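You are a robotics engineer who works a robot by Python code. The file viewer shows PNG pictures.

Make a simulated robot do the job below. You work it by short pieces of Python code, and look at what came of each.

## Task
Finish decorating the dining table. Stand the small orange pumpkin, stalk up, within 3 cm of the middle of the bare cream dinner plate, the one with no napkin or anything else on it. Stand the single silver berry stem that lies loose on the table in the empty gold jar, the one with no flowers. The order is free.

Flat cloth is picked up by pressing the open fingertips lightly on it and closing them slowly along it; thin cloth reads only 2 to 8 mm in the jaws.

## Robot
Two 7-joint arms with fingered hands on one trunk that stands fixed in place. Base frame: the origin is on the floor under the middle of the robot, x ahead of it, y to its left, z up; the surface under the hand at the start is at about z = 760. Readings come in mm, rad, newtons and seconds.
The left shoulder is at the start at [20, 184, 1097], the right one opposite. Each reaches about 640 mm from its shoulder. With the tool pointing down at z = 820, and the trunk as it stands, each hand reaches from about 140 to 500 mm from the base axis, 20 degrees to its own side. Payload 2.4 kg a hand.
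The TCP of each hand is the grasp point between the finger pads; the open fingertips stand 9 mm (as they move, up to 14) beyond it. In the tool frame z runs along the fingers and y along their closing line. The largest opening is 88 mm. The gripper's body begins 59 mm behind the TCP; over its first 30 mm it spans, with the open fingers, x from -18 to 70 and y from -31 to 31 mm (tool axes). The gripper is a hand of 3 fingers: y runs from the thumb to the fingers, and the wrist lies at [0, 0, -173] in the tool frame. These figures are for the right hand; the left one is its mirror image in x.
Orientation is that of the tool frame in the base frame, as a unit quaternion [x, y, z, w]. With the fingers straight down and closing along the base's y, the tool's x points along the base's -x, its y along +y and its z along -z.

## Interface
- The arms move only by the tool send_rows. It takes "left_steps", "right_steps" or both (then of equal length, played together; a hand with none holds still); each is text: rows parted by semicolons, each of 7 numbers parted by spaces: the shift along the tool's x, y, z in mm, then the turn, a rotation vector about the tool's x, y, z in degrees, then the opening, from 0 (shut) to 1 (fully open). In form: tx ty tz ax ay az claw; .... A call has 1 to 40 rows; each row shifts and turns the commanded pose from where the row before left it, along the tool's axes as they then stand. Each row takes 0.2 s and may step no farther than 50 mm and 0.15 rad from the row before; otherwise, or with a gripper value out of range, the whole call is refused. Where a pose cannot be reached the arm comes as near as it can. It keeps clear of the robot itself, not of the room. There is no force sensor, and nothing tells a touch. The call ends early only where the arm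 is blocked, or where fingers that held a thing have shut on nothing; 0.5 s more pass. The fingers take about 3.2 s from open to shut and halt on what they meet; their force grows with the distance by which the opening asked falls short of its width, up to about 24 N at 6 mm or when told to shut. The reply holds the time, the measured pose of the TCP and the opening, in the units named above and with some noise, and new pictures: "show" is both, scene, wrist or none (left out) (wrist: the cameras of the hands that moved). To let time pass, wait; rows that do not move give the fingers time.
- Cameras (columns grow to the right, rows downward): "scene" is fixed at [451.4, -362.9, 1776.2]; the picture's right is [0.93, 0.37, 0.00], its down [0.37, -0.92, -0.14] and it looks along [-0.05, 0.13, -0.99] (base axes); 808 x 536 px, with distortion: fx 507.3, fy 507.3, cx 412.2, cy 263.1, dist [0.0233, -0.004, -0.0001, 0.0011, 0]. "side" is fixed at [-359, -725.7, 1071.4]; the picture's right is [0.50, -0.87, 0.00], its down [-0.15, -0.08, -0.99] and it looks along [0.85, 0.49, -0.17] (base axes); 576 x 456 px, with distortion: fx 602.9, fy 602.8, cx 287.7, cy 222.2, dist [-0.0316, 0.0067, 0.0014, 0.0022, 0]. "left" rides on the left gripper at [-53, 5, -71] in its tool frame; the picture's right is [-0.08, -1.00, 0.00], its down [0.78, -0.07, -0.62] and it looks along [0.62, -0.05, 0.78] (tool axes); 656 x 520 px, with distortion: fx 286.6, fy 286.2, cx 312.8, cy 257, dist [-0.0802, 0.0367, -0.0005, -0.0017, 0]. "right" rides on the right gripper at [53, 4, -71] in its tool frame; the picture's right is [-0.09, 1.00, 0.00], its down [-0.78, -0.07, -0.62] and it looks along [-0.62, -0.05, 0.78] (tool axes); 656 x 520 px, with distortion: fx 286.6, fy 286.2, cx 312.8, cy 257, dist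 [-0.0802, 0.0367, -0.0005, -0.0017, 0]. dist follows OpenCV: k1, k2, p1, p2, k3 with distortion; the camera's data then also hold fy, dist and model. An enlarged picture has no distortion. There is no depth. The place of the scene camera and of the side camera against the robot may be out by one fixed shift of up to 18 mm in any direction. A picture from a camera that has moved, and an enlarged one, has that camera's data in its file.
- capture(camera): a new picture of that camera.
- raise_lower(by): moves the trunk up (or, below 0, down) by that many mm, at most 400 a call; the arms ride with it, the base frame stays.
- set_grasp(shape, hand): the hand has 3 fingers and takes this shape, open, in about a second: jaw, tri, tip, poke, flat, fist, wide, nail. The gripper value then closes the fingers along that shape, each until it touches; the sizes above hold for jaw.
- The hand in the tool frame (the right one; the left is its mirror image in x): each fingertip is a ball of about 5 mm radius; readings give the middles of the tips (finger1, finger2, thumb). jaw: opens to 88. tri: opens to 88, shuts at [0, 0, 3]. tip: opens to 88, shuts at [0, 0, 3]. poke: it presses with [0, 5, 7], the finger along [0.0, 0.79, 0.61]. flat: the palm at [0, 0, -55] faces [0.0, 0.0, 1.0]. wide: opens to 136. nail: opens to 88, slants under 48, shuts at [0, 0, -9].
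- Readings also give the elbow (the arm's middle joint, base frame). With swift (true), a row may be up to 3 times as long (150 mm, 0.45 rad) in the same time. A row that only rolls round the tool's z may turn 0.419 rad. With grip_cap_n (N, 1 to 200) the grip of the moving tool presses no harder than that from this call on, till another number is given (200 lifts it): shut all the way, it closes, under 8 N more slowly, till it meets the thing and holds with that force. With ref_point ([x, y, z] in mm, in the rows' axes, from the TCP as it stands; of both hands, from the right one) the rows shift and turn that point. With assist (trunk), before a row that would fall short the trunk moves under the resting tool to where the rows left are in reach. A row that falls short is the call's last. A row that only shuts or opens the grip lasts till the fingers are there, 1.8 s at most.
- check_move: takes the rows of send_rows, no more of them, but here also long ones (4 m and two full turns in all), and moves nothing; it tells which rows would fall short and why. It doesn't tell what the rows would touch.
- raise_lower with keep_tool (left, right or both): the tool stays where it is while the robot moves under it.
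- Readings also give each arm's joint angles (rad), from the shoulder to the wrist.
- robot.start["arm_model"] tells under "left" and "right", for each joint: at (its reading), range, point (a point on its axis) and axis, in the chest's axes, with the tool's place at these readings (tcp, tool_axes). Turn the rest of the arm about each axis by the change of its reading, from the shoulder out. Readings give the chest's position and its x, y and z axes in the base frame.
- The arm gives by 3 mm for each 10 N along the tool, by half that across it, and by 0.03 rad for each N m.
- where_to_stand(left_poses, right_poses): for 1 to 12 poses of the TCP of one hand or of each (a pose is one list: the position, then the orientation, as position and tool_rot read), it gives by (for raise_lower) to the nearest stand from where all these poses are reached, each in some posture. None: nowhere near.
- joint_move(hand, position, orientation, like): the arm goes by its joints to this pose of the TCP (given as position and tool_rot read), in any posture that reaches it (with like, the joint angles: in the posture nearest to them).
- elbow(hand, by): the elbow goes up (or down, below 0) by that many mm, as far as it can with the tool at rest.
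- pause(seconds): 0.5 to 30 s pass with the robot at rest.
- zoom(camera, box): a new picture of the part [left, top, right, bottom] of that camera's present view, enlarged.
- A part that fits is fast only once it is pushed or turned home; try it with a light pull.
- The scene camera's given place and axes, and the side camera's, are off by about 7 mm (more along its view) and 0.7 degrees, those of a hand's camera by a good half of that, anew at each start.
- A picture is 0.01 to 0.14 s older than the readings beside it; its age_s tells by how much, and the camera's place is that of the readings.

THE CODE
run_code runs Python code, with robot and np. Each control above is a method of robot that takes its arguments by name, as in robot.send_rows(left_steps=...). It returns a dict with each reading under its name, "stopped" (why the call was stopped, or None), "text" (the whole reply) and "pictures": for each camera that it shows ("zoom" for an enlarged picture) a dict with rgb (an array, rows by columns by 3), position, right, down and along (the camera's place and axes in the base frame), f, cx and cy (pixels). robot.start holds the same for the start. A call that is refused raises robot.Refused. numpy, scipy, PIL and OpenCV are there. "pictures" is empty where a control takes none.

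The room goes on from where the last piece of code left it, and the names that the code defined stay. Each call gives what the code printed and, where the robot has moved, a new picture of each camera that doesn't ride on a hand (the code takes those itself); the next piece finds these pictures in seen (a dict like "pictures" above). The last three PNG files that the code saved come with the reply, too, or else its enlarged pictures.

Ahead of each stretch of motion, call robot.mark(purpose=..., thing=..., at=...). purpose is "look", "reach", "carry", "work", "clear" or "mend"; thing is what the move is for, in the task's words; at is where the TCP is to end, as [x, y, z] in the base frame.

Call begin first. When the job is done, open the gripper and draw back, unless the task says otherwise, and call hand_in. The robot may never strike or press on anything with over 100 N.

Request:
begin()

```text
The code runs in /workdir/runs/start0.
time_s: 0.0
left_position: [275.6, -9.6, 1064.5]
left_tool_rot: [0.0, 1.0, 0.001, 0.0]
left_grip_width: 87.9
left_shape: jaw
left_fingertips: [[-8.8, 48.5, 3.1], [7.8, 49.3, 2.8], [0.7, -49.7, 2.7]]
left_joint angles: [2.248, 0.185, 1.368, 1.655, 2.231, 1.475, -0.202]
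left_elbow: [211.1, 201.9, 1240.9]
right_position: [248.2, -283.6, 1053.4]
right_tool_rot: [0.0, 1.0, 0.0, 0.0]
right_grip_width: 88.2
right_shape: jaw
right_fingertips: [[8.0, 49.4, 3.6], [-8.1, 49.0, 4.3], [0.3, -49.9, 2.8]]
right_joint angles: [2.709, -0.41, -0.859, 2.072, -2.492, 1.159, 0.508]
right_elbow: [130.3, -108.9, 1297.9]
trunk travel left (down, up): [-310.0, 520.0]
chest position: [-0.9, -0.4, 1097.2]
chest axes: [[1.0, -0.0002, -0.0002], [0.0002, 1.0, 0.0], [0.0002, 0.0, 1.0]]
at 0 s; pictures: scene, side
```

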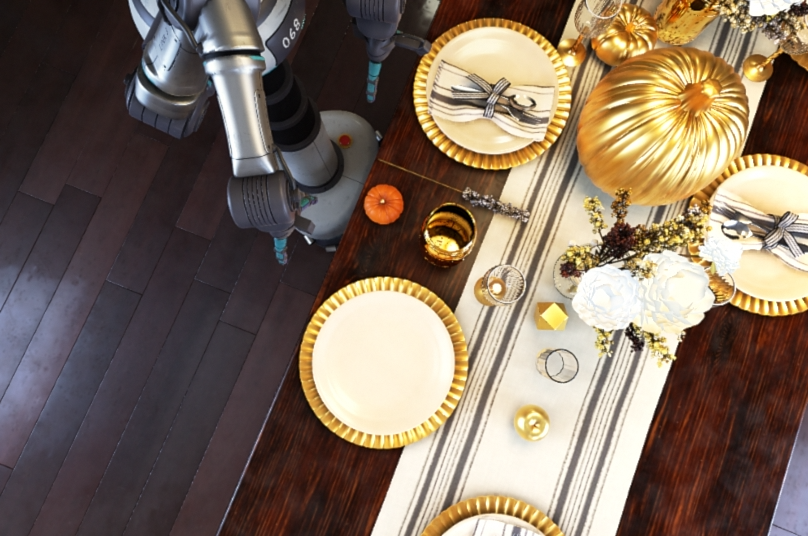

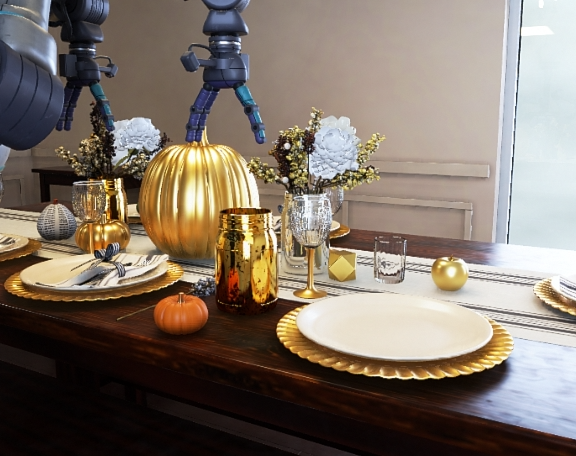

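```python
import numpy as np, cv2
from PIL import Image
print(robot.start.keys())
print(robot.start['arm_model'])
def save(p,name):
    Image.fromarray(p['rgb']).save(name)
S0=robot.start['pictures']
for k,p in S0.items():
    print(k,{a:b for a,b in p.items() if a!='rgb'})
z1=robot.zoom(camera='scene',box=[350,130,550,290]); print(z1['text']); save(z1['pictures']['zoom'],'z1.png')
z2=robot.zoom(camera='side',box=[100,190,300,350]); save(z2['pictures']['zoom'],'z2.png')
print({a:b for a,b in z2['pictures']['zoom'].items() if a!='rgb'})
```

```text
dict_keys(['stopped', 'text', 'time_s', 'left_position', 'left_tool_rot', 'left_grip_width', 'left_shape', 'left_fingertips', 'left_joint angles', 'left_elbow', 'right_position', 'right_tool_rot', 'right_grip_width', 'right_shape', 'right_fingertips', 'right_joint angles', 'right_elbow', 'trunk travel left (down, up)', 'chest position', 'chest axes', 'pictures', 'arm_model'])
{'left': {'at': [2.24816, 0.18413, 1.36799, 1.65405, 2.23001, 1.47463, -0.20316], 'range': [[-1.15192, 2.96706], [-0.40143, 2.56563], [-2.56563, 2.56563], [0.03491, 2.51327], [-2.86234, 2.86234], [-2.00713, 2.00713], [-3.00197, 3.00197]], 'point': [[19.7, 123.2, 0.2], [19.7, 184.3, 0.2], [74.7, 197.5, 44.5], [209.9, 202.9, 146.5], [244.7, 136.7, 155.7], [275.0, -9.6, 141.4], [275.0, -9.6, 86.4]], 'axis': [[0.0, -1.0, 0.0], [-0.6269, 0.0, 0.7791], [-0.7659, -0.1832, -0.6163], [0.5853, 0.1979, -0.7863], [-0.2013, 0.9749, 0.0955], [0.9793, 0.2022, 0.0009], [-0.001, 0.0003, 1.0]], 'slides': [False, False, False, False, False, False, False], 'tcp': [275.1, -9.7, -31.7], 'tool_axes': [[-1.0, -0.0004, -0.001], [-0.0004, 1.0, -0.0003], [0.001, -0.0003, -1.0]]}, 'right': {'at': [2.70788, -0.40998, -0.85923, 2.07188, -2.49163, 1.15907, 0.50824], 'range': [[-1.15192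, 2.96706], [-0.40143, 2.56563], [-2.56563, 2.56563], [0.03491, 2.51327], [-2.86234, 2.86234], [-2.00713, 2.00713], [-3.00197, 3.00197]], 'point': [[19.7, -123.2, 0.2], [19.7, -184.3, 0.2], [47.4, -155.7, 60.0], [130.7, -107.1, 199.3], [180.1, -163.3, 190.2], [247.1, -283.5, 130.1], [247.1, -283.5, 75.1]], 'axis': [[0.0, -1.0, 0.0], [0.9075, 0.0, -0.42], [0.3852, 0.3986, 0.8323], [0.578, 0.5989, -0.5543], [0.446, -0.8006, -0.4001], [0.8737, 0.4865, 0.0004], [0.0004, 0.0, -1.0]], 'slides': [False, False, False, False, False, False, False], 'tcp': [247.2, -283.5, -43.0], 'tool_axes': [[-1.0, 0.0002, -0.0004], [0.0002, 1.0, 0.0], [0.0004, 0.0, -1.0]]}}
scene {'position': array([ 451.4, -362.9, 1776.2]), 'right': array([0.9276, 0.3735, 0.    ]), 'down': array([ 0.3699, -0.9188, -0.1375]), 'along': array([-0.0514,  0.1276, -0.9905]), 'f': 507.3, 'cx': 412.2, 'cy': 263.1, 'fy': 507.3, 'dist': array([ 0.0233, -0.004 , -0.0001,  0.0011,  0.    ]), 'model': 'radial', 'age_s': 0.088}
right {'position': array([ 193.6, -280.2, 1123.8]), 'right': array([8.300e-02, 9.966e-01, 7.000e-04]), 'down': array([ 0.7814, -0.0655,  0.6206]), 'along': array([ 0.6185, -0.051 , -0.7842]), 'f': 286.6, 'cx': 312.8, 'cy': 257.0, 'fy': 286.2, 'dist': array([-0.0802,  0.0367, -0.0005, -0.0017,  0.    ]), 'model': 'radial', 'age_s': 0.065}
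left {'position': array([ 329. ,   -4.7, 1135.7]), 'right': array([ 8.420e-02, -9.965e-01,  3.000e-04]), 'down': array([-0.7807, -0.0659,  0.6215]), 'along': array([-0.6193, -0.0526, -0.7834]), 'f': 286.6, 'cx': 312.8, 'cy': 257.0, 'fy': 286.2, 'dist': array([-0.0802,  0.0367, -0.0005, -0.0017,  0.    ]), 'model': 'radial', 'age_s': 0.09}
side {'position': array([-359. , -725.7, 1071.4]), 'right': array([ 0.4982, -0.8671,  0.    ]), 'down': array([-0.1464, -0.0841, -0.9856]), 'along': array([ 0.8546,  0.491 , -0.1689]), 'f': 602.9, 'cx': 287.7, 'cy': 222.2, 'fy': 602.8, 'dist': array([-0.0316,  0.0067,  0.0014,  0.0022,  0.    ]), 'model': 'radial', 'age_s': 0.082}
3.37 times; it has an f, cx and cy of its own
{'position': array([-359. , -725.7, 1071.4]), 'right': array([ 0.4982, -0.8671,  0.    ]), 'down': array([-0.1464, -0.0841, -0.9856]), 'along': array([ 0.8546,  0.491 , -0.1689]), 'f': 1703.9, 'cx': 537.5, 'cy': 91.6, 'age_s': 0.082}
at 0 s; pictures: z1.png, z2.png
```

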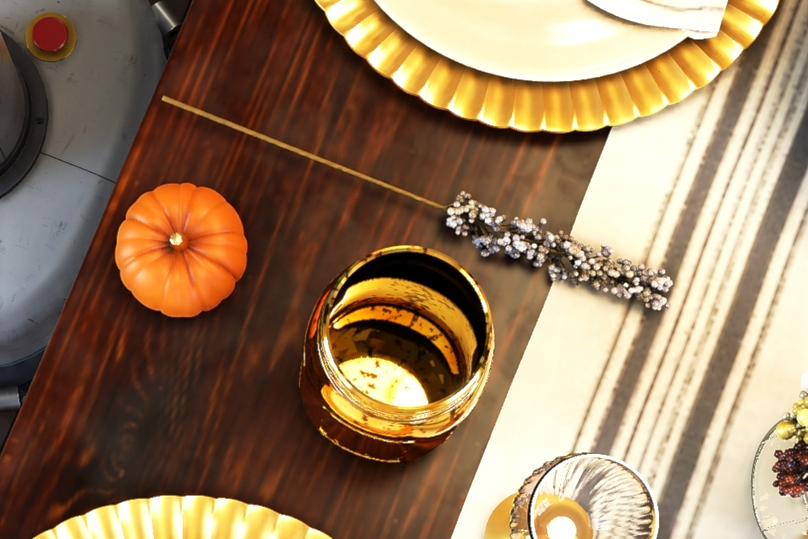

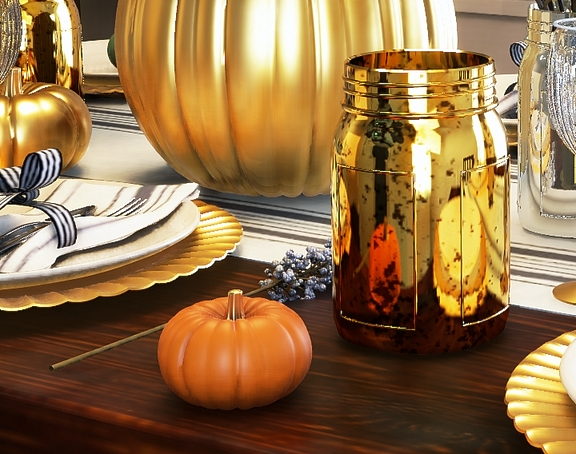

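```python
L0=robot.capture(camera='left')['pictures']['left']; R0=robot.capture(camera='right')['pictures']['right']
save(L0,'L0.png'); save(R0,'R0.png')
for p in (L0,R0): print({a:b for a,b in p.items() if a!='rgb'})
```

```text
{'position': array([ 329. ,   -4.7, 1135.7]), 'right': array([ 8.420e-02, -9.965e-01,  3.000e-04]), 'down': array([-0.7807, -0.0659,  0.6215]), 'along': array([-0.6193, -0.0526, -0.7834]), 'f': 286.6, 'cx': 312.8, 'cy': 257.0, 'fy': 286.2, 'dist': array([-0.0802,  0.0367, -0.0005, -0.0017,  0.    ]), 'model': 'radial', 'age_s': 0.09}
{'position': array([ 193.6, -280.2, 1123.8]), 'right': array([8.300e-02, 9.966e-01, 7.000e-04]), 'down': array([ 0.7814, -0.0655,  0.6206]), 'along': array([ 0.6185, -0.051 , -0.7842]), 'f': 286.6, 'cx': 312.8, 'cy': 257.0, 'fy': 286.2, 'dist': array([-0.0802,  0.0367, -0.0005, -0.0017,  0.    ]), 'model': 'radial', 'age_s': 0.065}
at 0 s; pictures: L0.png, R0.png
```

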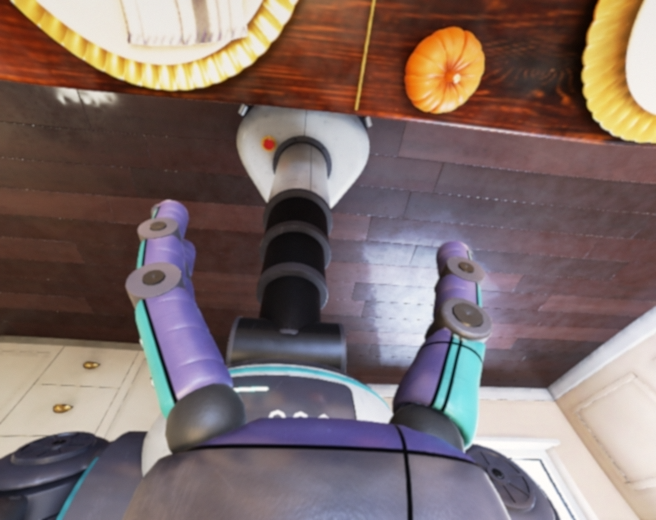

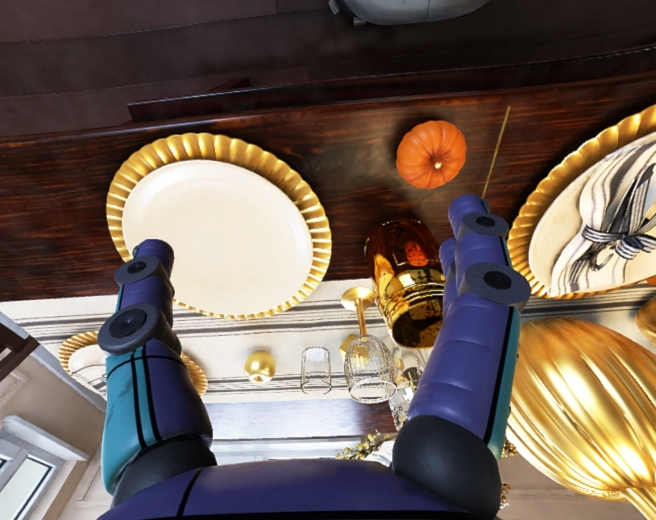

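```python
from scipy.spatial.transform import Rotation as Rot
def ray(p,u,v):
    f=p['f']; fy=p.get('fy',f)
    if 'dist' in p and p['dist'] is not None:
        K=np.array([[f,0,p['cx']],[0,fy,p['cy']],[0,0,1.]])
        x,y=cv2.undistortPointsIter(np.array([[[u,v]]],float),K,np.array(p['dist'],float),None,None,(3,100,1e-9))[0,0]
    else:
        x=(u-p['cx'])/f; y=(v-p['cy'])/fy
    d=np.array(p['along'])+x*np.array(p['right'])+y*np.array(p['down'])
    return np.array(p['position'],float), d/np.linalg.norm(d)
def onz(p,u,v,z):
    o,d=ray(p,u,v); return o+d*(z-o[2])/d[2]
def proj(p,X):
    X=np.atleast_2d(X)-np.array(p['position'])
    x=X@p['right']/(X@p['along']); y=X@p['down']/(X@p['along'])
    if 'dist' in p and p['dist'] is not None:
        k1,k2,p1,p2,k3=p['dist']; r2=x*x+y*y; c=1+k1*r2+k2*r2**2+k3*r2**3
        x,y=x*c+2*p1*x*y+p2*(r2+2*x*x), y*c+p1*(r2+2*y*y)+2*p2*x*y
    return np.c_[p['f']*x+p['cx'],p.get('fy',p['f'])*y+p['cy']]
def tri(obs):
    A=np.zeros((3,3));b=np.zeros(3);rs=[ray(*o) for o in obs]
    for o,d in rs:
        M=np.eye(3)-np.outer(d,d);A+=M;b+=M@o
    X=np.linalg.solve(A,b)
    return X,[np.round((np.eye(3)-np.outer(d,d))@(o-X),1) for o,d in rs]
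def Z(cam,box,name):
    p=robot.zoom(camera=cam,box=box)['pictures']['zoom']; save(p,name); return p
zs=z1['pictures']['zoom']; zd=z2['pictures']['zoom']
zl=Z('left',[330,0,500,135],'zl.png')
zr=Z('right',[380,90,540,217],'zr.png')
zr2=Z('right',[330,200,520,380],'zr2.png')
```

```text
at 0 s; pictures: zl.png, zr.png, zr2.png
```

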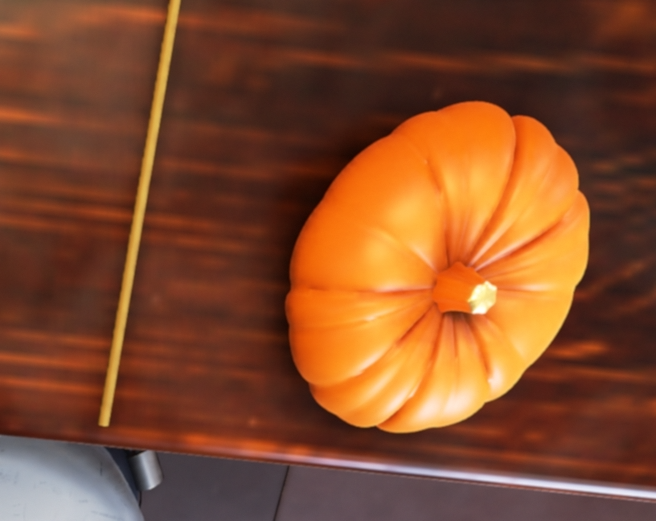

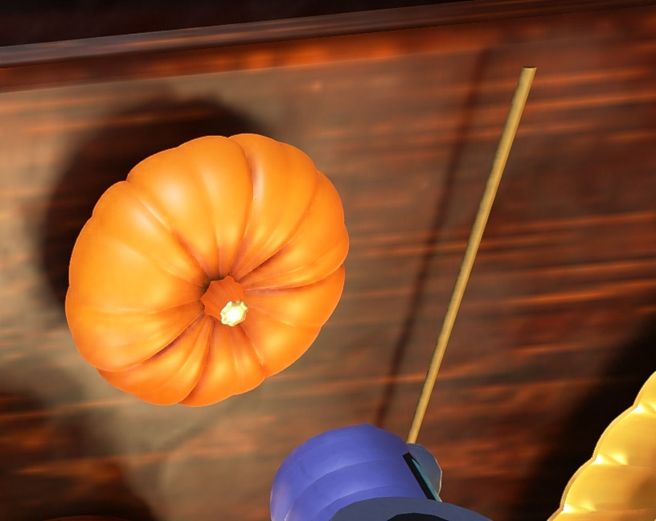

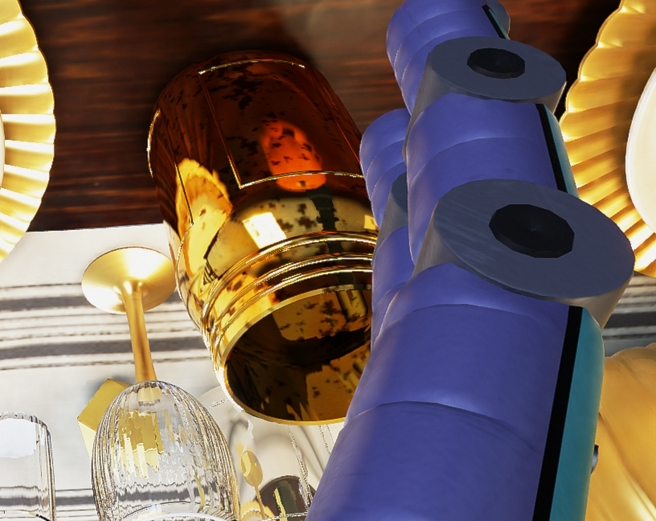

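```python
np.set_printoptions(precision=1,suppress=True)
stalk=[(zs,176,239.5),(zd,235.5,291.5),(zl,483,298),(zr,233,313)]
end=[(zs,163,98.5),(zd,52,367),(zl,104,425),(zr,529,68)]
for n,o in (('stalk',stalk),('end',end)):
    print(n,tri(o)); print(' fixed',tri(o[:2])); print(' hands',tri(o[2:]))
print('junction',tri([(zs,446,208),(zd,280,283)]))
for z in (750,760,770,780):
    print(z,onz(zs,446,208,z),onz(zs,670,294,z))
a=Z('scene',[290,265,480,460],'a.png')
b=Z('side',[265,270,525,400],'b.png')
c=Z('scene',[440,170,545,240],'c.png')
```

```text
stalk (array([ 310.9, -151.1,  818. ]), [array([-8.1,  1.8,  1.7]), array([ 2.9, -4.4, -2.2]), array([-0.4,  3.3, -1.5]), array([ 5.6, -0.7,  2. ])])
 fixed (array([ 306.3, -154.2,  819. ]), [array([-3.4,  4.8,  1.6]), array([ 3.4, -4.8, -1.6])])
 hands (array([ 313.9, -149.4,  817.6]), [array([-3.3,  1.8, -0.6]), array([ 3.3, -1.8,  0.6])])
end (array([264.5, -63.5, 775.7]), [array([-9. ,  1.8,  2.3]), array([ 2.7, -3.7, -2.6]), array([ 0.8,  2.6, -0.5]), array([ 5.5, -0.7,  0.8])])
 fixed (array([259.5, -66.7, 777.1]), [array([-3.8,  4.6,  2.1]), array([ 3.8, -4.6, -2.1])])
 hands (array([267.9, -62.1, 775.3]), [array([-2.5,  1.3,  0.2]), array([ 2.5, -1.3, -0.2])])
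junction (array([444.5, -69.1, 777.3]), [array([-5. ,  7.3,  2.3]), array([ 5. , -7.3, -2.3])])
750 [439.1 -52.9 750. ] [586.2 -52.3 750. ]
760 [439.2 -55.9 760. ] [584.9 -55.3 760. ]
770 [439.3 -59.  770. ] [583.6 -58.3 770. ]
780 [439.5 -62.  780. ] [582.3 -61.3 780. ]
at 0 s; pictures: a.png, b.png, c.png
```

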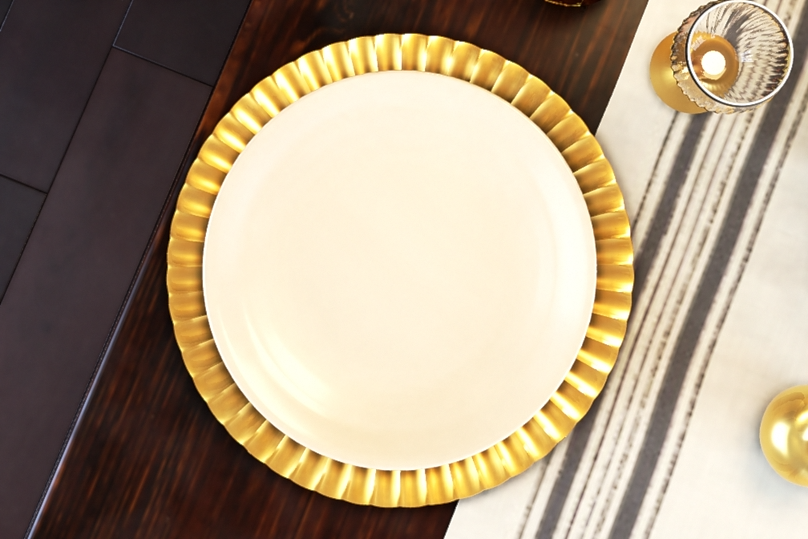

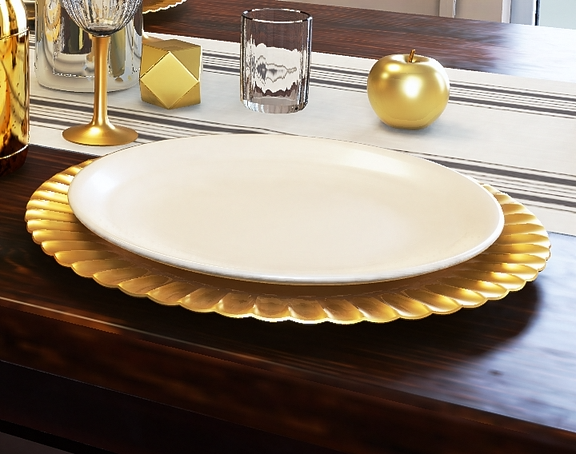

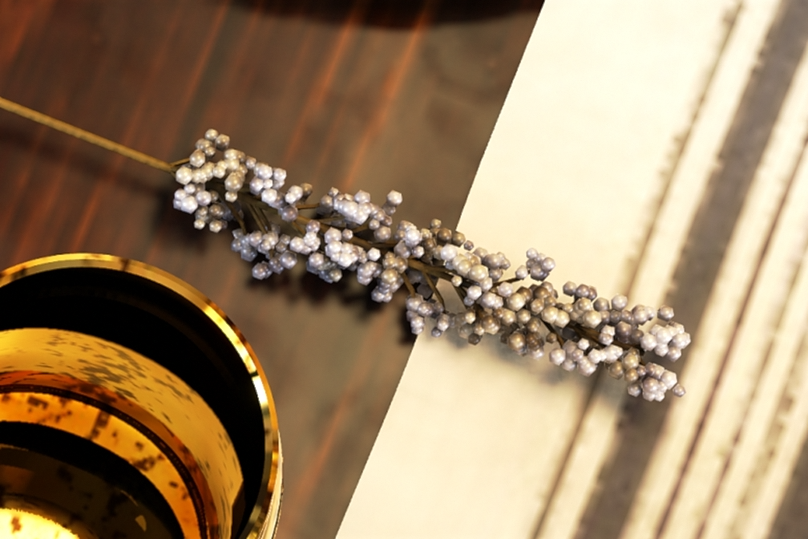

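```python
h1=Z('side',[150,0,310,160],'h1.png')
h2=Z('side',[20,0,160,150],'h2.png')
h3=Z('scene',[200,0,460,280],'h3.png')
```

```text
at 0 s; pictures: h1.png, h2.png, h3.png
```

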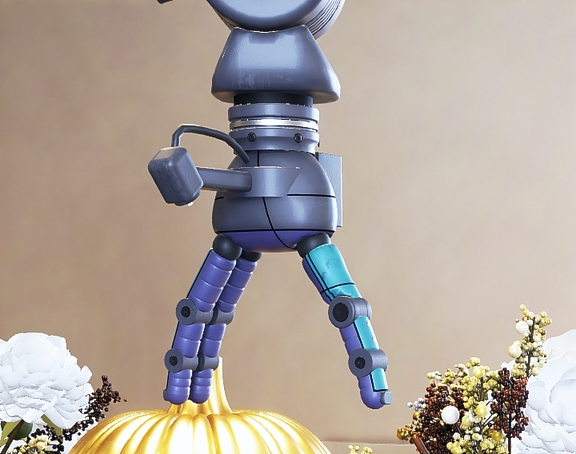

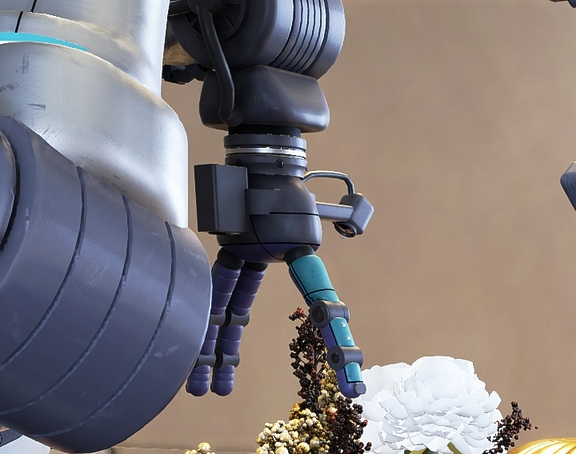

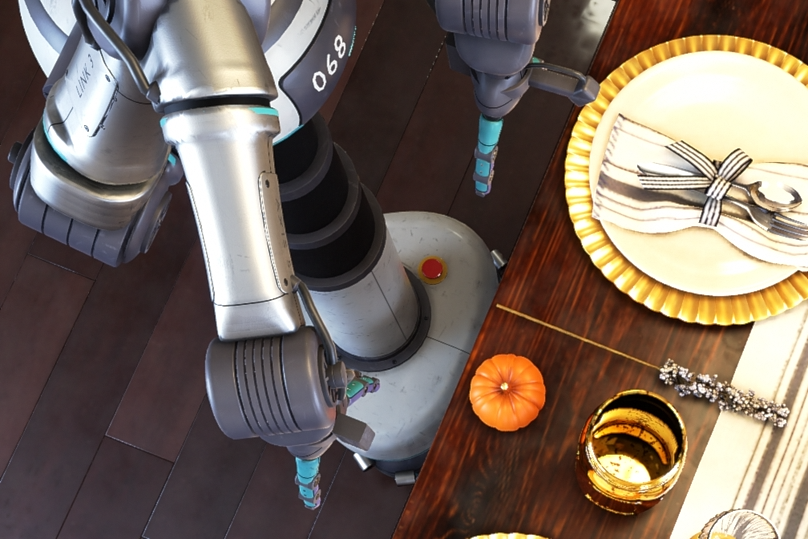

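```python
rp=Z('right',[95,120,345,330],'rp.png')
ra=Z('right',[230,280,400,415],'ra.png')
sa=Z('scene',[440,250,620,450],'sa.png')
```

```text
at 0 s; pictures: rp.png, ra.png, sa.png
```

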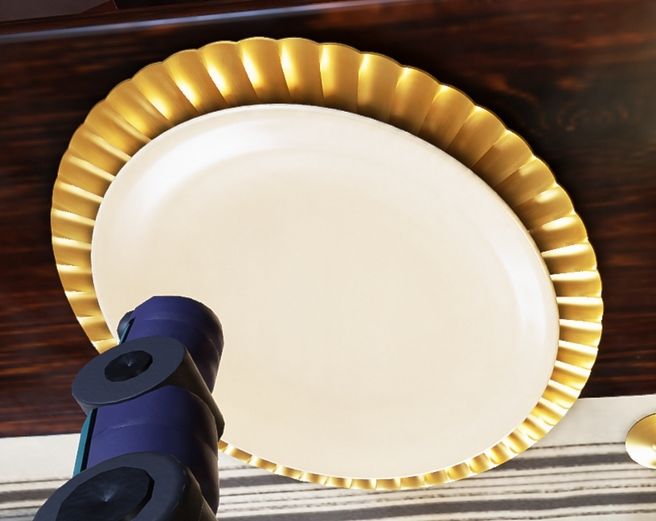

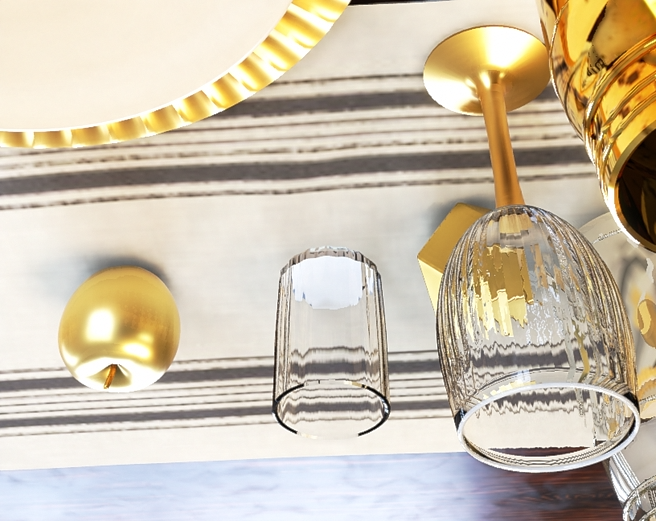

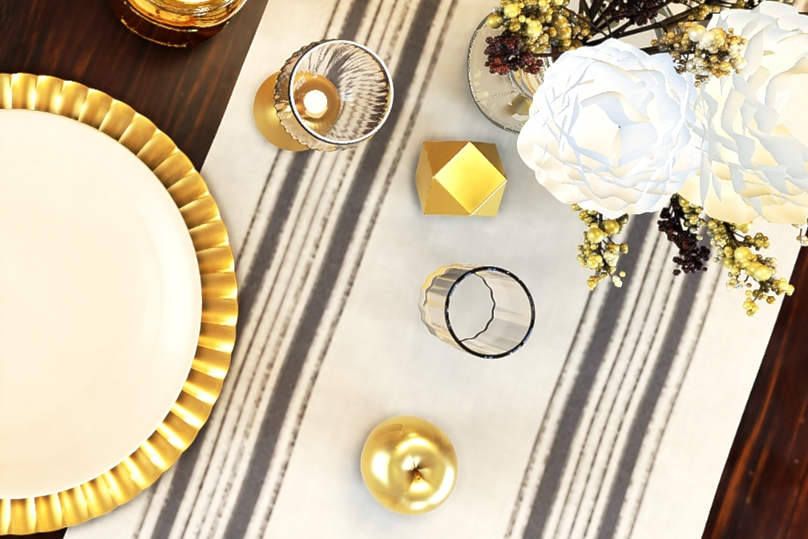

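```python
from scipy.optimize import least_squares
for p,c_ in ((zs,'scene'),(a,'scene'),(c,'scene'),(h3,'scene'),(sa,'scene'),(zd,'side'),(b,'side'),(h1,'side'),(h2,'side'),(zl,'left'),(zr,'right'),(zr2,'right'),(rp,'right'),(ra,'right')): p['cam']=c_
pa,pb,pc=a,b,c
CAMS=['scene','side','left','right']
def corr(p,e):
    Rm=np.array([p['right'],p['down'],p['along']]).T
    q=dict(p); q['position']=np.array(p['position'])+Rm@e[:3]
    R2=Rm@Rot.from_rotvec(np.radians(e[3:])).as_matrix()
    q['right'],q['down'],q['along']=R2.T
    return q
known=[(h1,177,394,(239.5,-234.4,1050.6)),(h1,199,393,(255.5,-234.4,1050.6)),(h1,372,398,(247.5,-333.5,1050.6)),
(h2,198,385,(267.3,39.4,1062)),(h2,222,385,(283.3,39.4,1062)),(h2,350,387,(275.3,-59.5,1062)),(h3,482,187,(275.3,-59.5,1062)),(h3,311,499,(247.5,-333.5,1050.6))]
pts={'stalk':stalk,'end':end,'apple':[(sa,414,484),(pb,414,49),(ra,106,388)]}
circ={'plate':([420,-440,790,138],[(pa,[(400,70),(202,272),(597,268),(400,470),(260,130),(540,130)]),(pb,[(68,197),(504,219),(280,134),(300,283)]),(rp,[(280,103),(92,250),(559,325),(370,478),(450,157),(140,150)])]),
'jar':([450,-175,910,43],[(zs,[(406,245),(317,335),(495,333),(406,423)]),(zd,[(345,62),(495,62),(420,50),(420,72)]),(zr2,[(219,372),(310,425),(330,286),(250,315)])]),
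'wine':([540,-260,930,30],[(sa,[(341,40),(288,92),(394,92),(341,145)]),(ra,[(457,428),(641,420),(545,472),(560,383)])]),
'glass':([700,-320,840,28],[(sa,[(490,266),(444,312),(536,313),(490,359)]),(ra,[(273,410),(391,408),(332,380),(330,439)])])}
def BA(known,pts,circ):
    x0=np.r_[np.zeros(27),np.concatenate([tri(o)[0] for o in pts.values()]),np.concatenate([v[0] for v in circ.values()])]
    def res(x):
        E={c:x[6*i:6*i+6] for i,c in enumerate(CAMS)}; sh=x[24:27]
        def C(p):
            q=corr(p,E[p['cam']])
            if p['cam'] in('scene','side'): q['position']=q['position']+sh
            return q
        r=[]
        for c in CAMS:
            s=1 if c in('scene','side') else .55
            r+=list(E[c][:3]/(np.array([4,4,6])*s))+list(E[c][3:]/(0.42*s))
        r+=list(sh/8)
        def dd(p,u,v,X):
            o,d=ray(C(p),u,v); return np.cross(d,np.array(X)-o)
        for p,u,v,X in known: r+=list(dd(p,u,v,X)/1.2)
        k=27
        for n,o in pts.items():
            for p,u,v in o: r+=list(dd(p,u,v,x[k:k+3])/0.7)
            k+=3
        for n,(_,ob) in circ.items():
            cx,cy,cz,rr=x[k:k+4];k+=4
            for p,uv in ob:
                q=C(p)
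                for u,v in uv:
                    o,d=ray(q,u,v);P=o+d*(cz-o[2])/d[2]; w=P[:2]-[cx,cy];nn=w/np.linalg.norm(w)
                    g=abs(d[2])/np.hypot(d[2],d[:2]@nn)
                    r.append((np.linalg.norm(w)-rr)*g/1.0)
        return np.array(r)
    s=least_squares(res,x0); x=s.x
    print('cost',s.cost,len(s.fun),'max',abs(s.fun).max())
    for i,c in enumerate(CAMS): print(c,x[6*i:6*i+3],np.round(x[6*i+3:6*i+6],2).tolist())
    print('shift',x[24:27]);k=27
    out={}
    for n in pts: print(n,x[k:k+3]);out[n]=x[k:k+3];k+=3
    for n in circ: print(n,x[k:k+4]);out[n]=x[k:k+4];k+=4
    return x,out
XB,OUT=BA(known,pts,circ)
def C(p,cam=None):
    cam=cam or p['cam']; i=CAMS.index(cam); q=corr(p,XB[6*i:6*i+6])
    if i<2: q['position']=q['position']+XB[24:27]
    return q
print('junction',tri([(C(zs),446,208),(C(zd),280,283)]))
for z in (776,): print(onz(C(zs),446,208,z),onz(C(pc),172,166,z),onz(C(pc),685,360,z))
# pumpkin outline
for uv in [(115,250),(248,250),(182,183),(182,318)]: print(onz(C(zs),*uv,785))
```

```text
cost 26.338210795634712 128 max 2.2393846731538254
scene [ 2.7 -0.7 -3.5] [-0.74, 0.05, -0.14]
side [-1.1 -0.  -0.7] [-0.28, 0.0, -0.13]
left [ 0.8 -0.5 -4.6] [0.06, 0.11, -0.05]
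right [ 0.9 -0.5 -0.4] [0.26, 0.1, 0.21]
shift [6.2 8.8 6.9]
stalk [ 315.  -149.2  819.2]
end [268.4 -61.9 776.8]
apple [ 736.3 -440.2  828. ]
plate [ 433.9 -435.1  789.6  137.6]
jar [ 458.9 -171.7  924.9   45. ]
wine [ 580.3 -228.   937.1   32.8]
glass [ 739.2 -316.3  845.6   30.9]
junction (array([454.9, -63.1, 776.3]), [array([-1.7,  2.5,  0.7]), array([ 1.7, -2.5, -0.7])])
[453.2 -60.4 776. ] [452.7 -59.9 776. ] [597.3 -58.  776. ]
[ 278.8 -161.6  785. ]
[ 352.7 -131.6  785. ]
[ 300.3 -108.4  785. ]
[ 331.9 -184.8  785. ]
at 0 s; pictures: none, as the robot has not moved
```

```python
def stretch(p,name,lo,hi,ch=2):
    g=cv2.GaussianBlur(p['rgb'][:,:,ch].astype(float),(0,0),1.2)
    Image.fromarray(np.clip((g-lo)/(hi-lo)*255,0,255).astype(np.uint8)).save(name)
for p,uv,n in ((pa,(400,270),'a2.png'),(pb,(285,220),'b2.png'),(rp,(330,300),'c2.png')):
    v=int(p['rgb'][uv[1],uv[0],2]); print(p['rgb'][uv[1],uv[0]]); stretch(p,n,v-14,v+22)
q=C(zd)
def atdist(q,u,v,P):
    o,d=ray(q,u,v); n=np.r_[(np.array(P)-o)[:2],0]; n/=np.linalg.norm(n); return o+d*((np.array(P)-o)@n)/(d@n)
for uv in [(158,352),(312,352),(235,297),(235,410),(235,318)]: print(uv,atdist(q,*uv,[316,-147,785]))
for uv in [(333,300),(510,300),(420,355)]: print(uv,atdist(q,*uv,[459,-172,785]))
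```

```text
[255 244 219]
[238 230 213]
[237 228 210]
(158, 352) [ 290.3 -116.8  787.9]
(312, 352) [ 342.2 -177.9  783.2]
(235, 297) [ 316.6 -147.7  815.7]
(235, 410) [ 315.5 -146.4  753.4]
(235, 318) [ 316.4 -147.5  804.2]
(333, 300) [ 429.  -127.2  781.3]
(510, 300) [ 487.4 -214.4  779.3]
(420, 355) [ 457.4 -169.6  746.2]
at 0 s; pictures: a2.png, b2.png, c2.png
```

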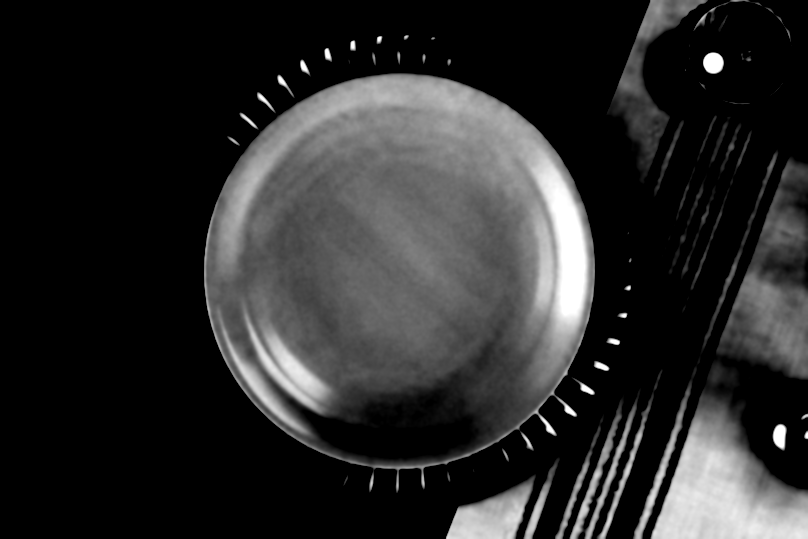

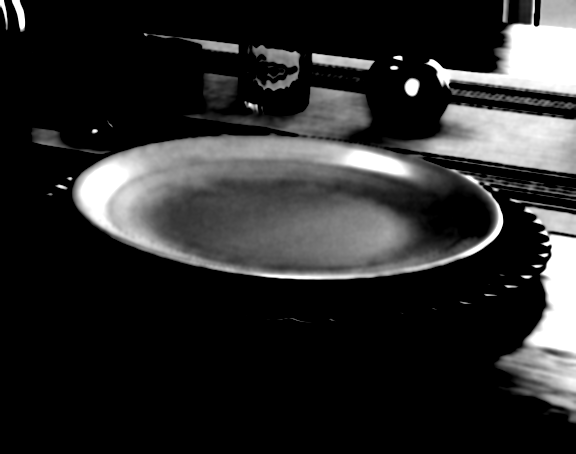

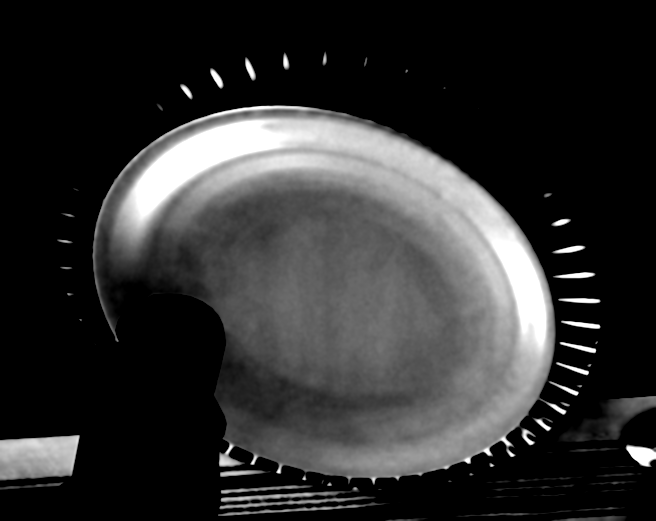

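```python
pcn=OUT['plate'][:2]
for z in (768,772,776,780,784):
    print(z,[round(np.linalg.norm(onz(C(p),u,v,z)[:2]-pcn),1) for p,u,v in ((pa,558,265),(pa,400,106),(pa,244,300),(pb,260,158),(pb,107,205),(rp,300,149),(rp,440,196),(rp,513,300),(rp,160,220),(rp,370,443))])
AM=robot.start['arm_model']
def fk(hand,q,chest):
    m=AM[hand]; R=np.eye(3); t=np.zeros(3); P=[]
    for i in range(7):
        p=np.array(m['point'][i]); P.append(R@p+t+chest)
        Ri=Rot.from_rotvec(np.array(m['axis'][i])/np.linalg.norm(m['axis'][i])*(q[i]-m['at'][i])).as_matrix()
        t=t+R@(p-Ri@p); R=R@Ri
    return R@np.array(m['tcp'])+t+chest, R@np.array(m['tool_axes']).T, np.array(P)
for h in AM:
    P=np.array(AM[h]['point']); print(np.linalg.norm(P[3]-P[1]),np.linalg.norm(P[5]-P[3]))
    for q4 in (0.035,0.3,0.5,0.7,1.0,2.5):
        q=list(AM[h]['at']);q[3]=q4; _,_,PP=fk(h,q,np.zeros(3)); print(q4,round(np.linalg.norm(PP[5]-PP[1]),1),end='; ')
RD=Rot.from_quat([0,1,0,0])
def ori(yaw=0,pitch=0,roll=0):
    # pitch>0: fingers lean toward +x (before yaw); roll about x
    return Rot.from_euler('z',yaw,degrees=True)*Rot.from_euler('x',roll,degrees=True)*Rot.from_euler('y',-pitch,degrees=True)*RD
def pose(p,R): return [float(v) for v in p]+[float(v) for v in R.as_quat()]
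print()
for pit in (0,10,15,20,25,30):
    print(pit,robot.where_to_stand(right_poses=[pose([316,-147,783],ori(0,pit)),pose([434,-435,795],ori(-30,pit))])['text'],'|',robot.where_to_stand(left_poses=[pose([440,-60,778],ori(0,pit))])['text'],'|',robot.where_to_stand(left_poses=[pose([480,-60,778],ori(0,pit))])['text'],'|',robot.where_to_stand(right_poses=[pose([480,-60,778],ori(0,pit))])['text'])
```

```text
768 [np.float64(112.3), np.float64(113.5), np.float64(113.7), np.float64(149.3), np.float64(118.1), np.float64(106.3), np.float64(104.7), np.float64(108.1), np.float64(113.8), np.float64(123.4)]
772 [np.float64(112.0), np.float64(113.3), np.float64(113.0), np.float64(136.7), np.float64(114.9), np.float64(107.9), np.float64(106.6), np.float64(108.6), np.float64(112.9), np.float64(119.1)]
776 [np.float64(111.8), np.float64(113.1), np.float64(112.3), np.float64(124.1), np.float64(112.8), np.float64(109.6), np.float64(108.6), np.float64(109.2), np.float64(112.1), np.float64(114.8)]
780 [np.float64(111.6), np.float64(112.9), np.float64(111.6), np.float64(111.4), np.float64(111.7), np.float64(111.2), np.float64(110.6), np.float64(109.8), np.float64(111.4), np.float64(110.6)]
784 [np.float64(111.4), np.float64(112.7), np.float64(110.9), np.float64(98.9), np.float64(111.8), np.float64(112.9), np.float64(112.5), np.float64(110.5), np.float64(110.8), np.float64(106.4)]
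240.6775643885404 222.30670255302695
0.035 460.8; 0.3 462.7; 0.5 458.7; 0.7 450.1; 1.0 428.9; 2.5 195.6; 240.66917127043922 222.38381236052234
0.035 460.9; 0.3 462.7; 0.5 458.8; 0.7 450.2; 1.0 429.0; 2.5 195.6; 
0 by: None | by: None | by: None | by: None
10 by: None | by: None | by: None | by: None
15 by: None | by: None | by: None | by: -100.0
20 by: -100.0 | by: -100.0 | by: None | by: -100.0
25 by: -100.0 | by: -100.0 | by: None | by: -100.0
30 by: -100.0 | by: -200.0 | by: None | by: -200.0
at 0 s; pictures: scene, side
```

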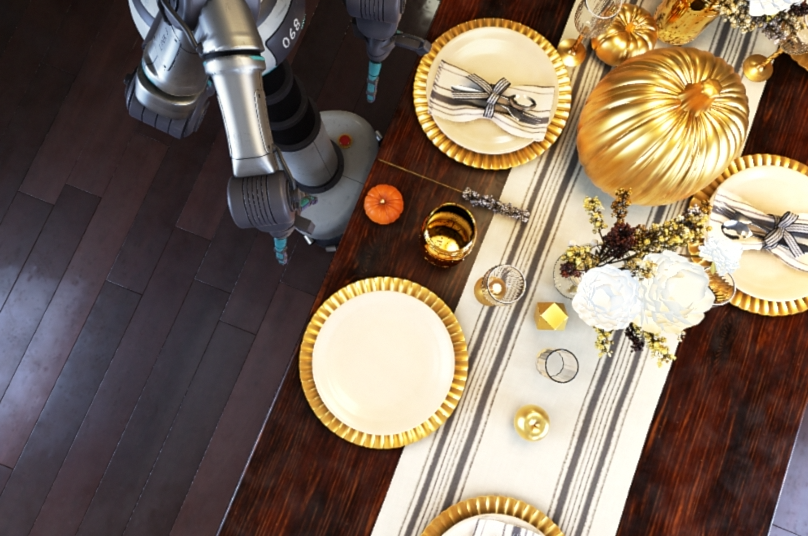

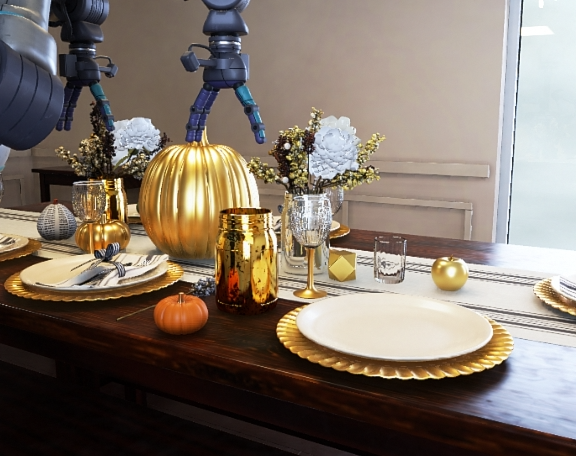

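```python
from scipy.interpolate import PchipInterpolator, CubicSpline
def O(yaw,pitch,spin=0,roll=0):
    return ori(yaw,pitch,roll)*Rot.from_euler('z',spin,degrees=True)
# waypoint: x y z yaw pitch spin claw
def sample(W,step=35,turn=7.5,n=None,ease=(3,3)):
    W=np.array(W,float)
    def cost(A):
        Rs=[O(*w[3:6]) for w in A]
        return np.array([max(np.linalg.norm(A[i+1,:3]-A[i,:3])/step,np.degrees((Rs[i].inv()*Rs[i+1]).magnitude())/turn,1e-6) for i in range(len(A)-1)])
    t=np.r_[0,np.cumsum(cost(W))]
    f=PchipInterpolator(t,W); tt=np.linspace(0,t[-1],200); s=np.r_[0,np.cumsum(cost(f(tt)))]
    def prof(n):
        i=np.arange(n); return np.minimum(1,np.minimum((i+1)/ease[0],(n-i)/ease[1]))
    if n is None:
        n=1
        while prof(n).sum()<s[-1]: n+=1
    v=prof(n); ss=np.r_[0,np.cumsum(v)]/v.sum()*s[-1]
    return f(np.interp(ss,s,tt))
def rows_of(A):
    out=[]
    for i in range(len(A)-1):
        R=O(*A[i,3:6]);R2=O(*A[i+1,3:6])
        out.append(' '.join('%.3f'%v for v in np.r_[R.inv().apply(A[i+1,:3]-A[i,:3]),(R.inv()*R2).as_rotvec(degrees=True),np.clip(A[i+1,6],0,1)]))
    return '; '.join(out)
def ik_path(hand,A,q0,chest,verbose=3):
    rg=np.array(AM[hand]['range']); q=np.array(q0,float)
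    for i,w in enumerate(A):
        Rt=O(*w[3:6]); qp=q.copy()
        def r(q):
            p,R,P=fk(hand,q,chest)
            return np.r_[p-w[:3],200*(Rt.inv()*Rot.from_matrix(R)).as_rotvec(),2*(q-qp)]
        s=least_squares(r,np.clip(q,rg[:,0]+.03,rg[:,1]-.03),bounds=(rg[:,0]+.02,rg[:,1]-.02)); q=s.x
        if i%verbose==0 or i==len(A)-1:
            P=fk(hand,q,chest)[2]
            print(i,w[:6],np.round(q,2).tolist(),'err %.1f'%np.linalg.norm(s.fun[:6]),'elb',P[3],'d %.0f'%np.linalg.norm(P[5]-P[1]))
    return q
dz=-140; chest=np.array([-0.5,0,1097+dz])
A1=sample([[248,-283.6,1053.5+dz,0,0,0,1],[285,-147,872,0,20,0,.8],[316,-147,786,0,20,0,.8]])
A2=sample([A1[-1],[316,-160,825,-2,20,0,0],[360,-310,850,-18,20,0,0],[434,-435,820,-31,20,0,0],[434,-435,799,-31,20,0,0]])
q=ik_path('right',A1,robot.start['right_joint angles'],chest); q2=ik_path('right',A2,q,chest)
for sg in (1,-1):
    print('spin',sg)
    A3=sample([A2[-1],[412,-422,870,-31,20,0,.7],[350,-240,940,-10,20,sg*90,.6],[440,-60,900,0,17,sg*180,.5],[490,-60,778,0,17,sg*180,.5]])
    A4=sample([A3[-1],[490,-60,830,0,20,sg*180,0],[500,-70,1050,0,55,sg*180,0],[530,-172,1160,0,85,sg*180,0],[518,-172,963,0,79,sg*180,0]])
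    q3=ik_path('right',A3,q2,chest,4); q4=ik_path('right',A4,q3,chest)
```

```text
0 [ 248.  -283.6  913.5    0.     0.     0. ] [2.74, -0.38, -0.82, 2.07, -2.53, 1.13, 0.55] err 0.0 elb [ 126.1 -113.  1160.7] d 281
3 [ 257.3 -222.8  908.9    0.     8.9    0. ] [2.95, -0.38, -0.49, 2.2, -2.5, 0.93, 0.75] err 11.1 elb [  85.6 -106.6 1175.1] d 256
6 [ 284.5 -147.   872.8    0.    20.     0. ] [2.95, -0.38, -0.07, 2.29, -2.24, 0.51, 0.86] err 21.1 elb [  87.8  -97.  1170.7] d 238
9 [ 312.9 -147.   795.8    0.    20.     0. ] [2.67, -0.14, 0.1, 2.29, -2.14, 0.03, 0.75] err 0.0 elb [ 150.5 -147.5 1155.5] d 237
10 [ 316. -147.  786.    0.   20.    0.] [2.61, -0.1, 0.12, 2.28, -2.15, -0.03, 0.74] err 0.0 elb [ 161.4 -156.5 1149.3] d 241
0 [ 316. -147.  786.    0.   20.    0.] [2.61, -0.1, 0.12, 2.28, -2.15, -0.03, 0.74] err 0.0 elb [ 161.4 -156.5 1149.3] d 241
3 [ 319.7 -184.1  835.3   -4.9   20.     0. ] [2.79, -0.25, -0.12, 2.26, -2.23, 0.3, 0.83] err 0.0 elb [ 124.5 -127.8 1166.1] d 245
6 [ 349.  -281.   849.1  -15.    20.     0. ] [2.64, -0.13, -0.45, 2.02, -2.35, 0.47, 0.86] err 0.0 elb [ 154.7 -165.2 1155.2] d 290
9 [ 393.5 -372.7  845.2  -24.5   20.     0. ] [2.37, 0.05, -0.66, 1.57, -2.41, 0.66, 1.0] err 0.0 elb [ 199.7 -211.6 1114. ] d 363
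12 [ 434.  -435.   810.4  -31.    20.     0. ] [2.05, 0.24, -0.72, 1.04, -2.42, 0.81, 1.2] err 0.0 elb [ 230.8 -258.9 1044.1] d 426
13 [ 434. -435.  799.  -31.   20.    0.] [2.02, 0.25, -0.7, 1.04, -2.41, 0.79, 1.2] err 0.0 elb [ 232.6 -260.2 1038.7] d 425
spin 1
0 [ 434. -435.  799.  -31.   20.    0.] [2.02, 0.25, -0.7, 1.04, -2.41, 0.79, 1.2] err 0.0 elb [ 232.6 -260.2 1038.7] d 425
4 [ 399.4 -405.3  888.9  -29.9   20.     4. ] [2.35, 0.07, -0.8, 1.35, -2.45, 0.87, 1.21] err 0.0 elb [ 200.8 -220.2 1111. ] d 392
8 [ 366.1 -327.1  926.3  -20.    20.    42.8] [2.54, -0.24, -0.84, 1.71, -2.29, 0.94, 1.64] err 0.0 elb [ 167.1 -145.7 1143.1] d 342
12 [ 351.1 -258.9  939.2  -11.7   20.    80.2] [2.74, -0.38, -0.65, 1.87, -2.34, 0.92, 2.31] err 0.0 elb [ 127.5 -109.9 1158.8] d 316
16 [ 357.1 -190.9  938.1   -6.8   19.6  114.5] [2.86, -0.38, -0.39, 1.91, -2.39, 0.84, 2.98] err 14.8 elb [ 105.3 -104.4 1167.3] d 308
20 [ 381.3 -124.6  930.1   -3.2   18.5  147.6] [2.88, -0.38, -0.17, 2.14, -1.78, 0.52, 2.98] err 75.5 elb [ 101.7  -99.4 1166.7] d 268
24 [434.9 -60.7 903.5  -0.   17.  179.7] [2.36, 0.05, 0.66, 1.27, -0.7, -1.03, 2.29] err 0.0 elb [ 202.1 -180.1 1113.6] d 401
28 [486.1 -60.  788.9   0.   17.  180. ] [1.95, -0.05, 0.58, 0.93, -0.77, -0.9, 2.22] err 0.0 elb [ 248.4 -157.  1025.4] d 434
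29 [490. -60. 778.   0.  17. 180.] [1.91, -0.07, 0.58, 0.88, -0.77, -0.9, 2.2] err 0.0 elb [ 251.  -154.4 1014.6] d 438
0 [490. -60. 778.   0.  17. 180.] [1.9, -0.07, 0.58, 0.88, -0.77, -0.9, 2.2] err 0.0 elb [ 251.  -154.4 1014.6] d 438
3 [490.1 -60.1 847.5   0.   21.5 180. ] [2.1, -0.03, 0.6, 1.0, -0.77, -0.92, 2.24] err 0.0 elb [ 235.5 -161.5 1060.1] d 429
6 [493.2 -62.8 951.7   0.   36.  180. ] [2.39, -0.0, 0.59, 1.15, -0.82, -0.84, 2.32] err 0.0 elb [ 198.1 -169.4 1117.5] d 414
9 [ 500.6  -71.  1055.4    0.    56.2  180. ] [2.62, -0.01, 0.51, 1.23, -0.94, -0.65, 2.45] err 0.0 elb [ 157.6 -169.8 1153.6] d 406
12 [ 520.3 -136.4 1132.6    0.    76.8  180. ] [2.75, 0.02, 0.24, 1.29, -1.14, -0.26, 2.64] err 0.0 elb [ 134.5 -183.4 1168.5] d 399
15 [ 528.1 -172.  1101.7    0.    84.1  180. ] [2.68, -0.32, -0.33, 1.49, -0.69, 0.33, 2.64] err 0.0 elb [ 142.8 -117.8 1152.7] d 374
18 [ 521.1 -172.   997.6    0.    80.5  180. ] [2.55, -0.38, -0.32, 1.73, -0.26, 0.58, 2.27] err 0.0 elb [ 166.  -103.  1129.7] d 338
20 [ 518. -172.  963.    0.   79.  180.] [2.48, -0.38, -0.31, 1.78, -0.18, 0.65, 2.19] err 0.0 elb [ 176.8 -102.6 1119.7] d 331
spin -1
0 [ 434. -435.  799.  -31.   20.    0.] [2.02, 0.25, -0.7, 1.04, -2.41, 0.79, 1.2] err 0.0 elb [ 232.6 -260.2 1038.7] d 425
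4 [ 399.6 -405.7  887.9  -30.3   20.    -2.7] [2.36, 0.08, -0.78, 1.35, -2.48, 0.86, 1.11] err 0.0 elb [ 199.5 -222.5 1111.9] d 392
8 [ 373.3 -353.5  919.2  -24.    20.   -26.3] [2.61, -0.03, -0.66, 1.62, -2.62, 0.81, 0.7] err 0.0 elb [ 158.2 -193.8 1153.5] d 356
12 [ 359.9 -311.5  932.   -18.2   20.   -50.2] [2.77, -0.06, -0.51, 1.76, -2.76, 0.76, 0.35] err 0.0 elb [ 126.4 -183.6 1172.7] d 334
16 [ 351.8 -269.   938.7  -12.8   20.   -74.6] [2.88, -0.09, -0.37, 1.85, -2.84, 0.74, -0.01] err 0.0 elb [ 104.1 -173.4 1182.1] d 319
20 [ 351.6 -219.7  939.6   -8.6   19.9 -100.1] [2.93, -0.15, -0.23, 1.9, -2.84, 0.74, -0.38] err 0.0 elb [  94.3 -154.1 1183.8] d 311
24 [ 364.3 -166.7  935.9   -5.4   19.2 -126.6] [2.9, -0.22, -0.09, 1.83, -2.84, 0.76, -0.73] err 0.0 elb [ 101.3 -134.3 1177.8] d 322
28 [ 386.6 -113.2  927.9   -2.6   18.2 -153.4] [2.79, -0.3, 0.01, 1.66, -2.84, 0.82, -1.08] err 0.0 elb [ 121.9 -113.7 1163.1] d 349
32 [ 435.7  -60.4  902.9   -0.    17.  -179.8] [2.51, -0.38, -0.01, 1.27, -2.84, 0.93, -1.44] err 2.0 elb [ 171.6  -95.4 1120.8] d 402
36 [ 486.   -60.   788.7    0.    17.  -180. ] [2.03, -0.38, -0.14, 0.93, -2.84, 0.81, -1.42] err 3.1 elb [ 231.2  -98.7 1032.3] d 435
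37 [ 490.  -60.  778.    0.   17. -180.] [1.97, -0.38, -0.17, 0.88, -2.84, 0.81, -1.42] err 2.5 elb [ 235.2  -99.3 1020.8] d 439
0 [ 490.  -60.  778.    0.   17. -180.] [1.97, -0.38, -0.17, 0.88, -2.84, 0.81, -1.42] err 2.5 elb [ 235.2  -99.3 1020.8] d 439
3 [ 490.1  -60.1  847.5    0.    21.5 -180. ] [2.19, -0.38, -0.12, 1.0, -2.84, 0.83, -1.43] err 3.2 elb [ 215.5  -98.  1066.5] d 429
6 [ 493.2  -62.8  951.7    0.    36.  -180. ] [2.5, -0.38, -0.07, 1.16, -2.84, 0.71, -1.45] err 3.9 elb [ 173.5  -96.9 1119.9] d 414
9 [ 500.6  -71.  1055.4    0.    56.2 -180. ] [2.71, -0.38, -0.07, 1.24, -2.84, 0.5, -1.47] err 2.6 elb [ 135.8  -97.  1148.7] d 405
12 [ 520.3 -136.4 1132.6    0.    76.8 -180. ] [2.77, -0.2, -0.07, 1.29, -2.84, 0.14, -1.66] err 0.0 elb [ 129.5 -139.  1166.3] d 399
15 [ 528.1 -172.  1101.7    0.    84.1 -180. ] [2.73, 0.03, 0.08, 1.49, -2.84, -0.24, -1.91] err 0.0 elb [ 139.  -188.5 1165.9] d 374
18 [ 521.1 -172.   997.6    0.    80.5 -180. ] [2.56, 0.25, 0.29, 1.73, -2.84, -0.59, -2.16] err 0.0 elb [ 169.1 -235.4 1138.4] d 338
20 [ 518. -172.  963.    0.   79. -180.] [2.44, 0.38, 0.42, 1.77, -2.84, -0.71, -2.33] err 0.0 elb [ 183.4 -262.8 1114.7] d 331
at 0 s; pictures: none, as the robot has not moved
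```

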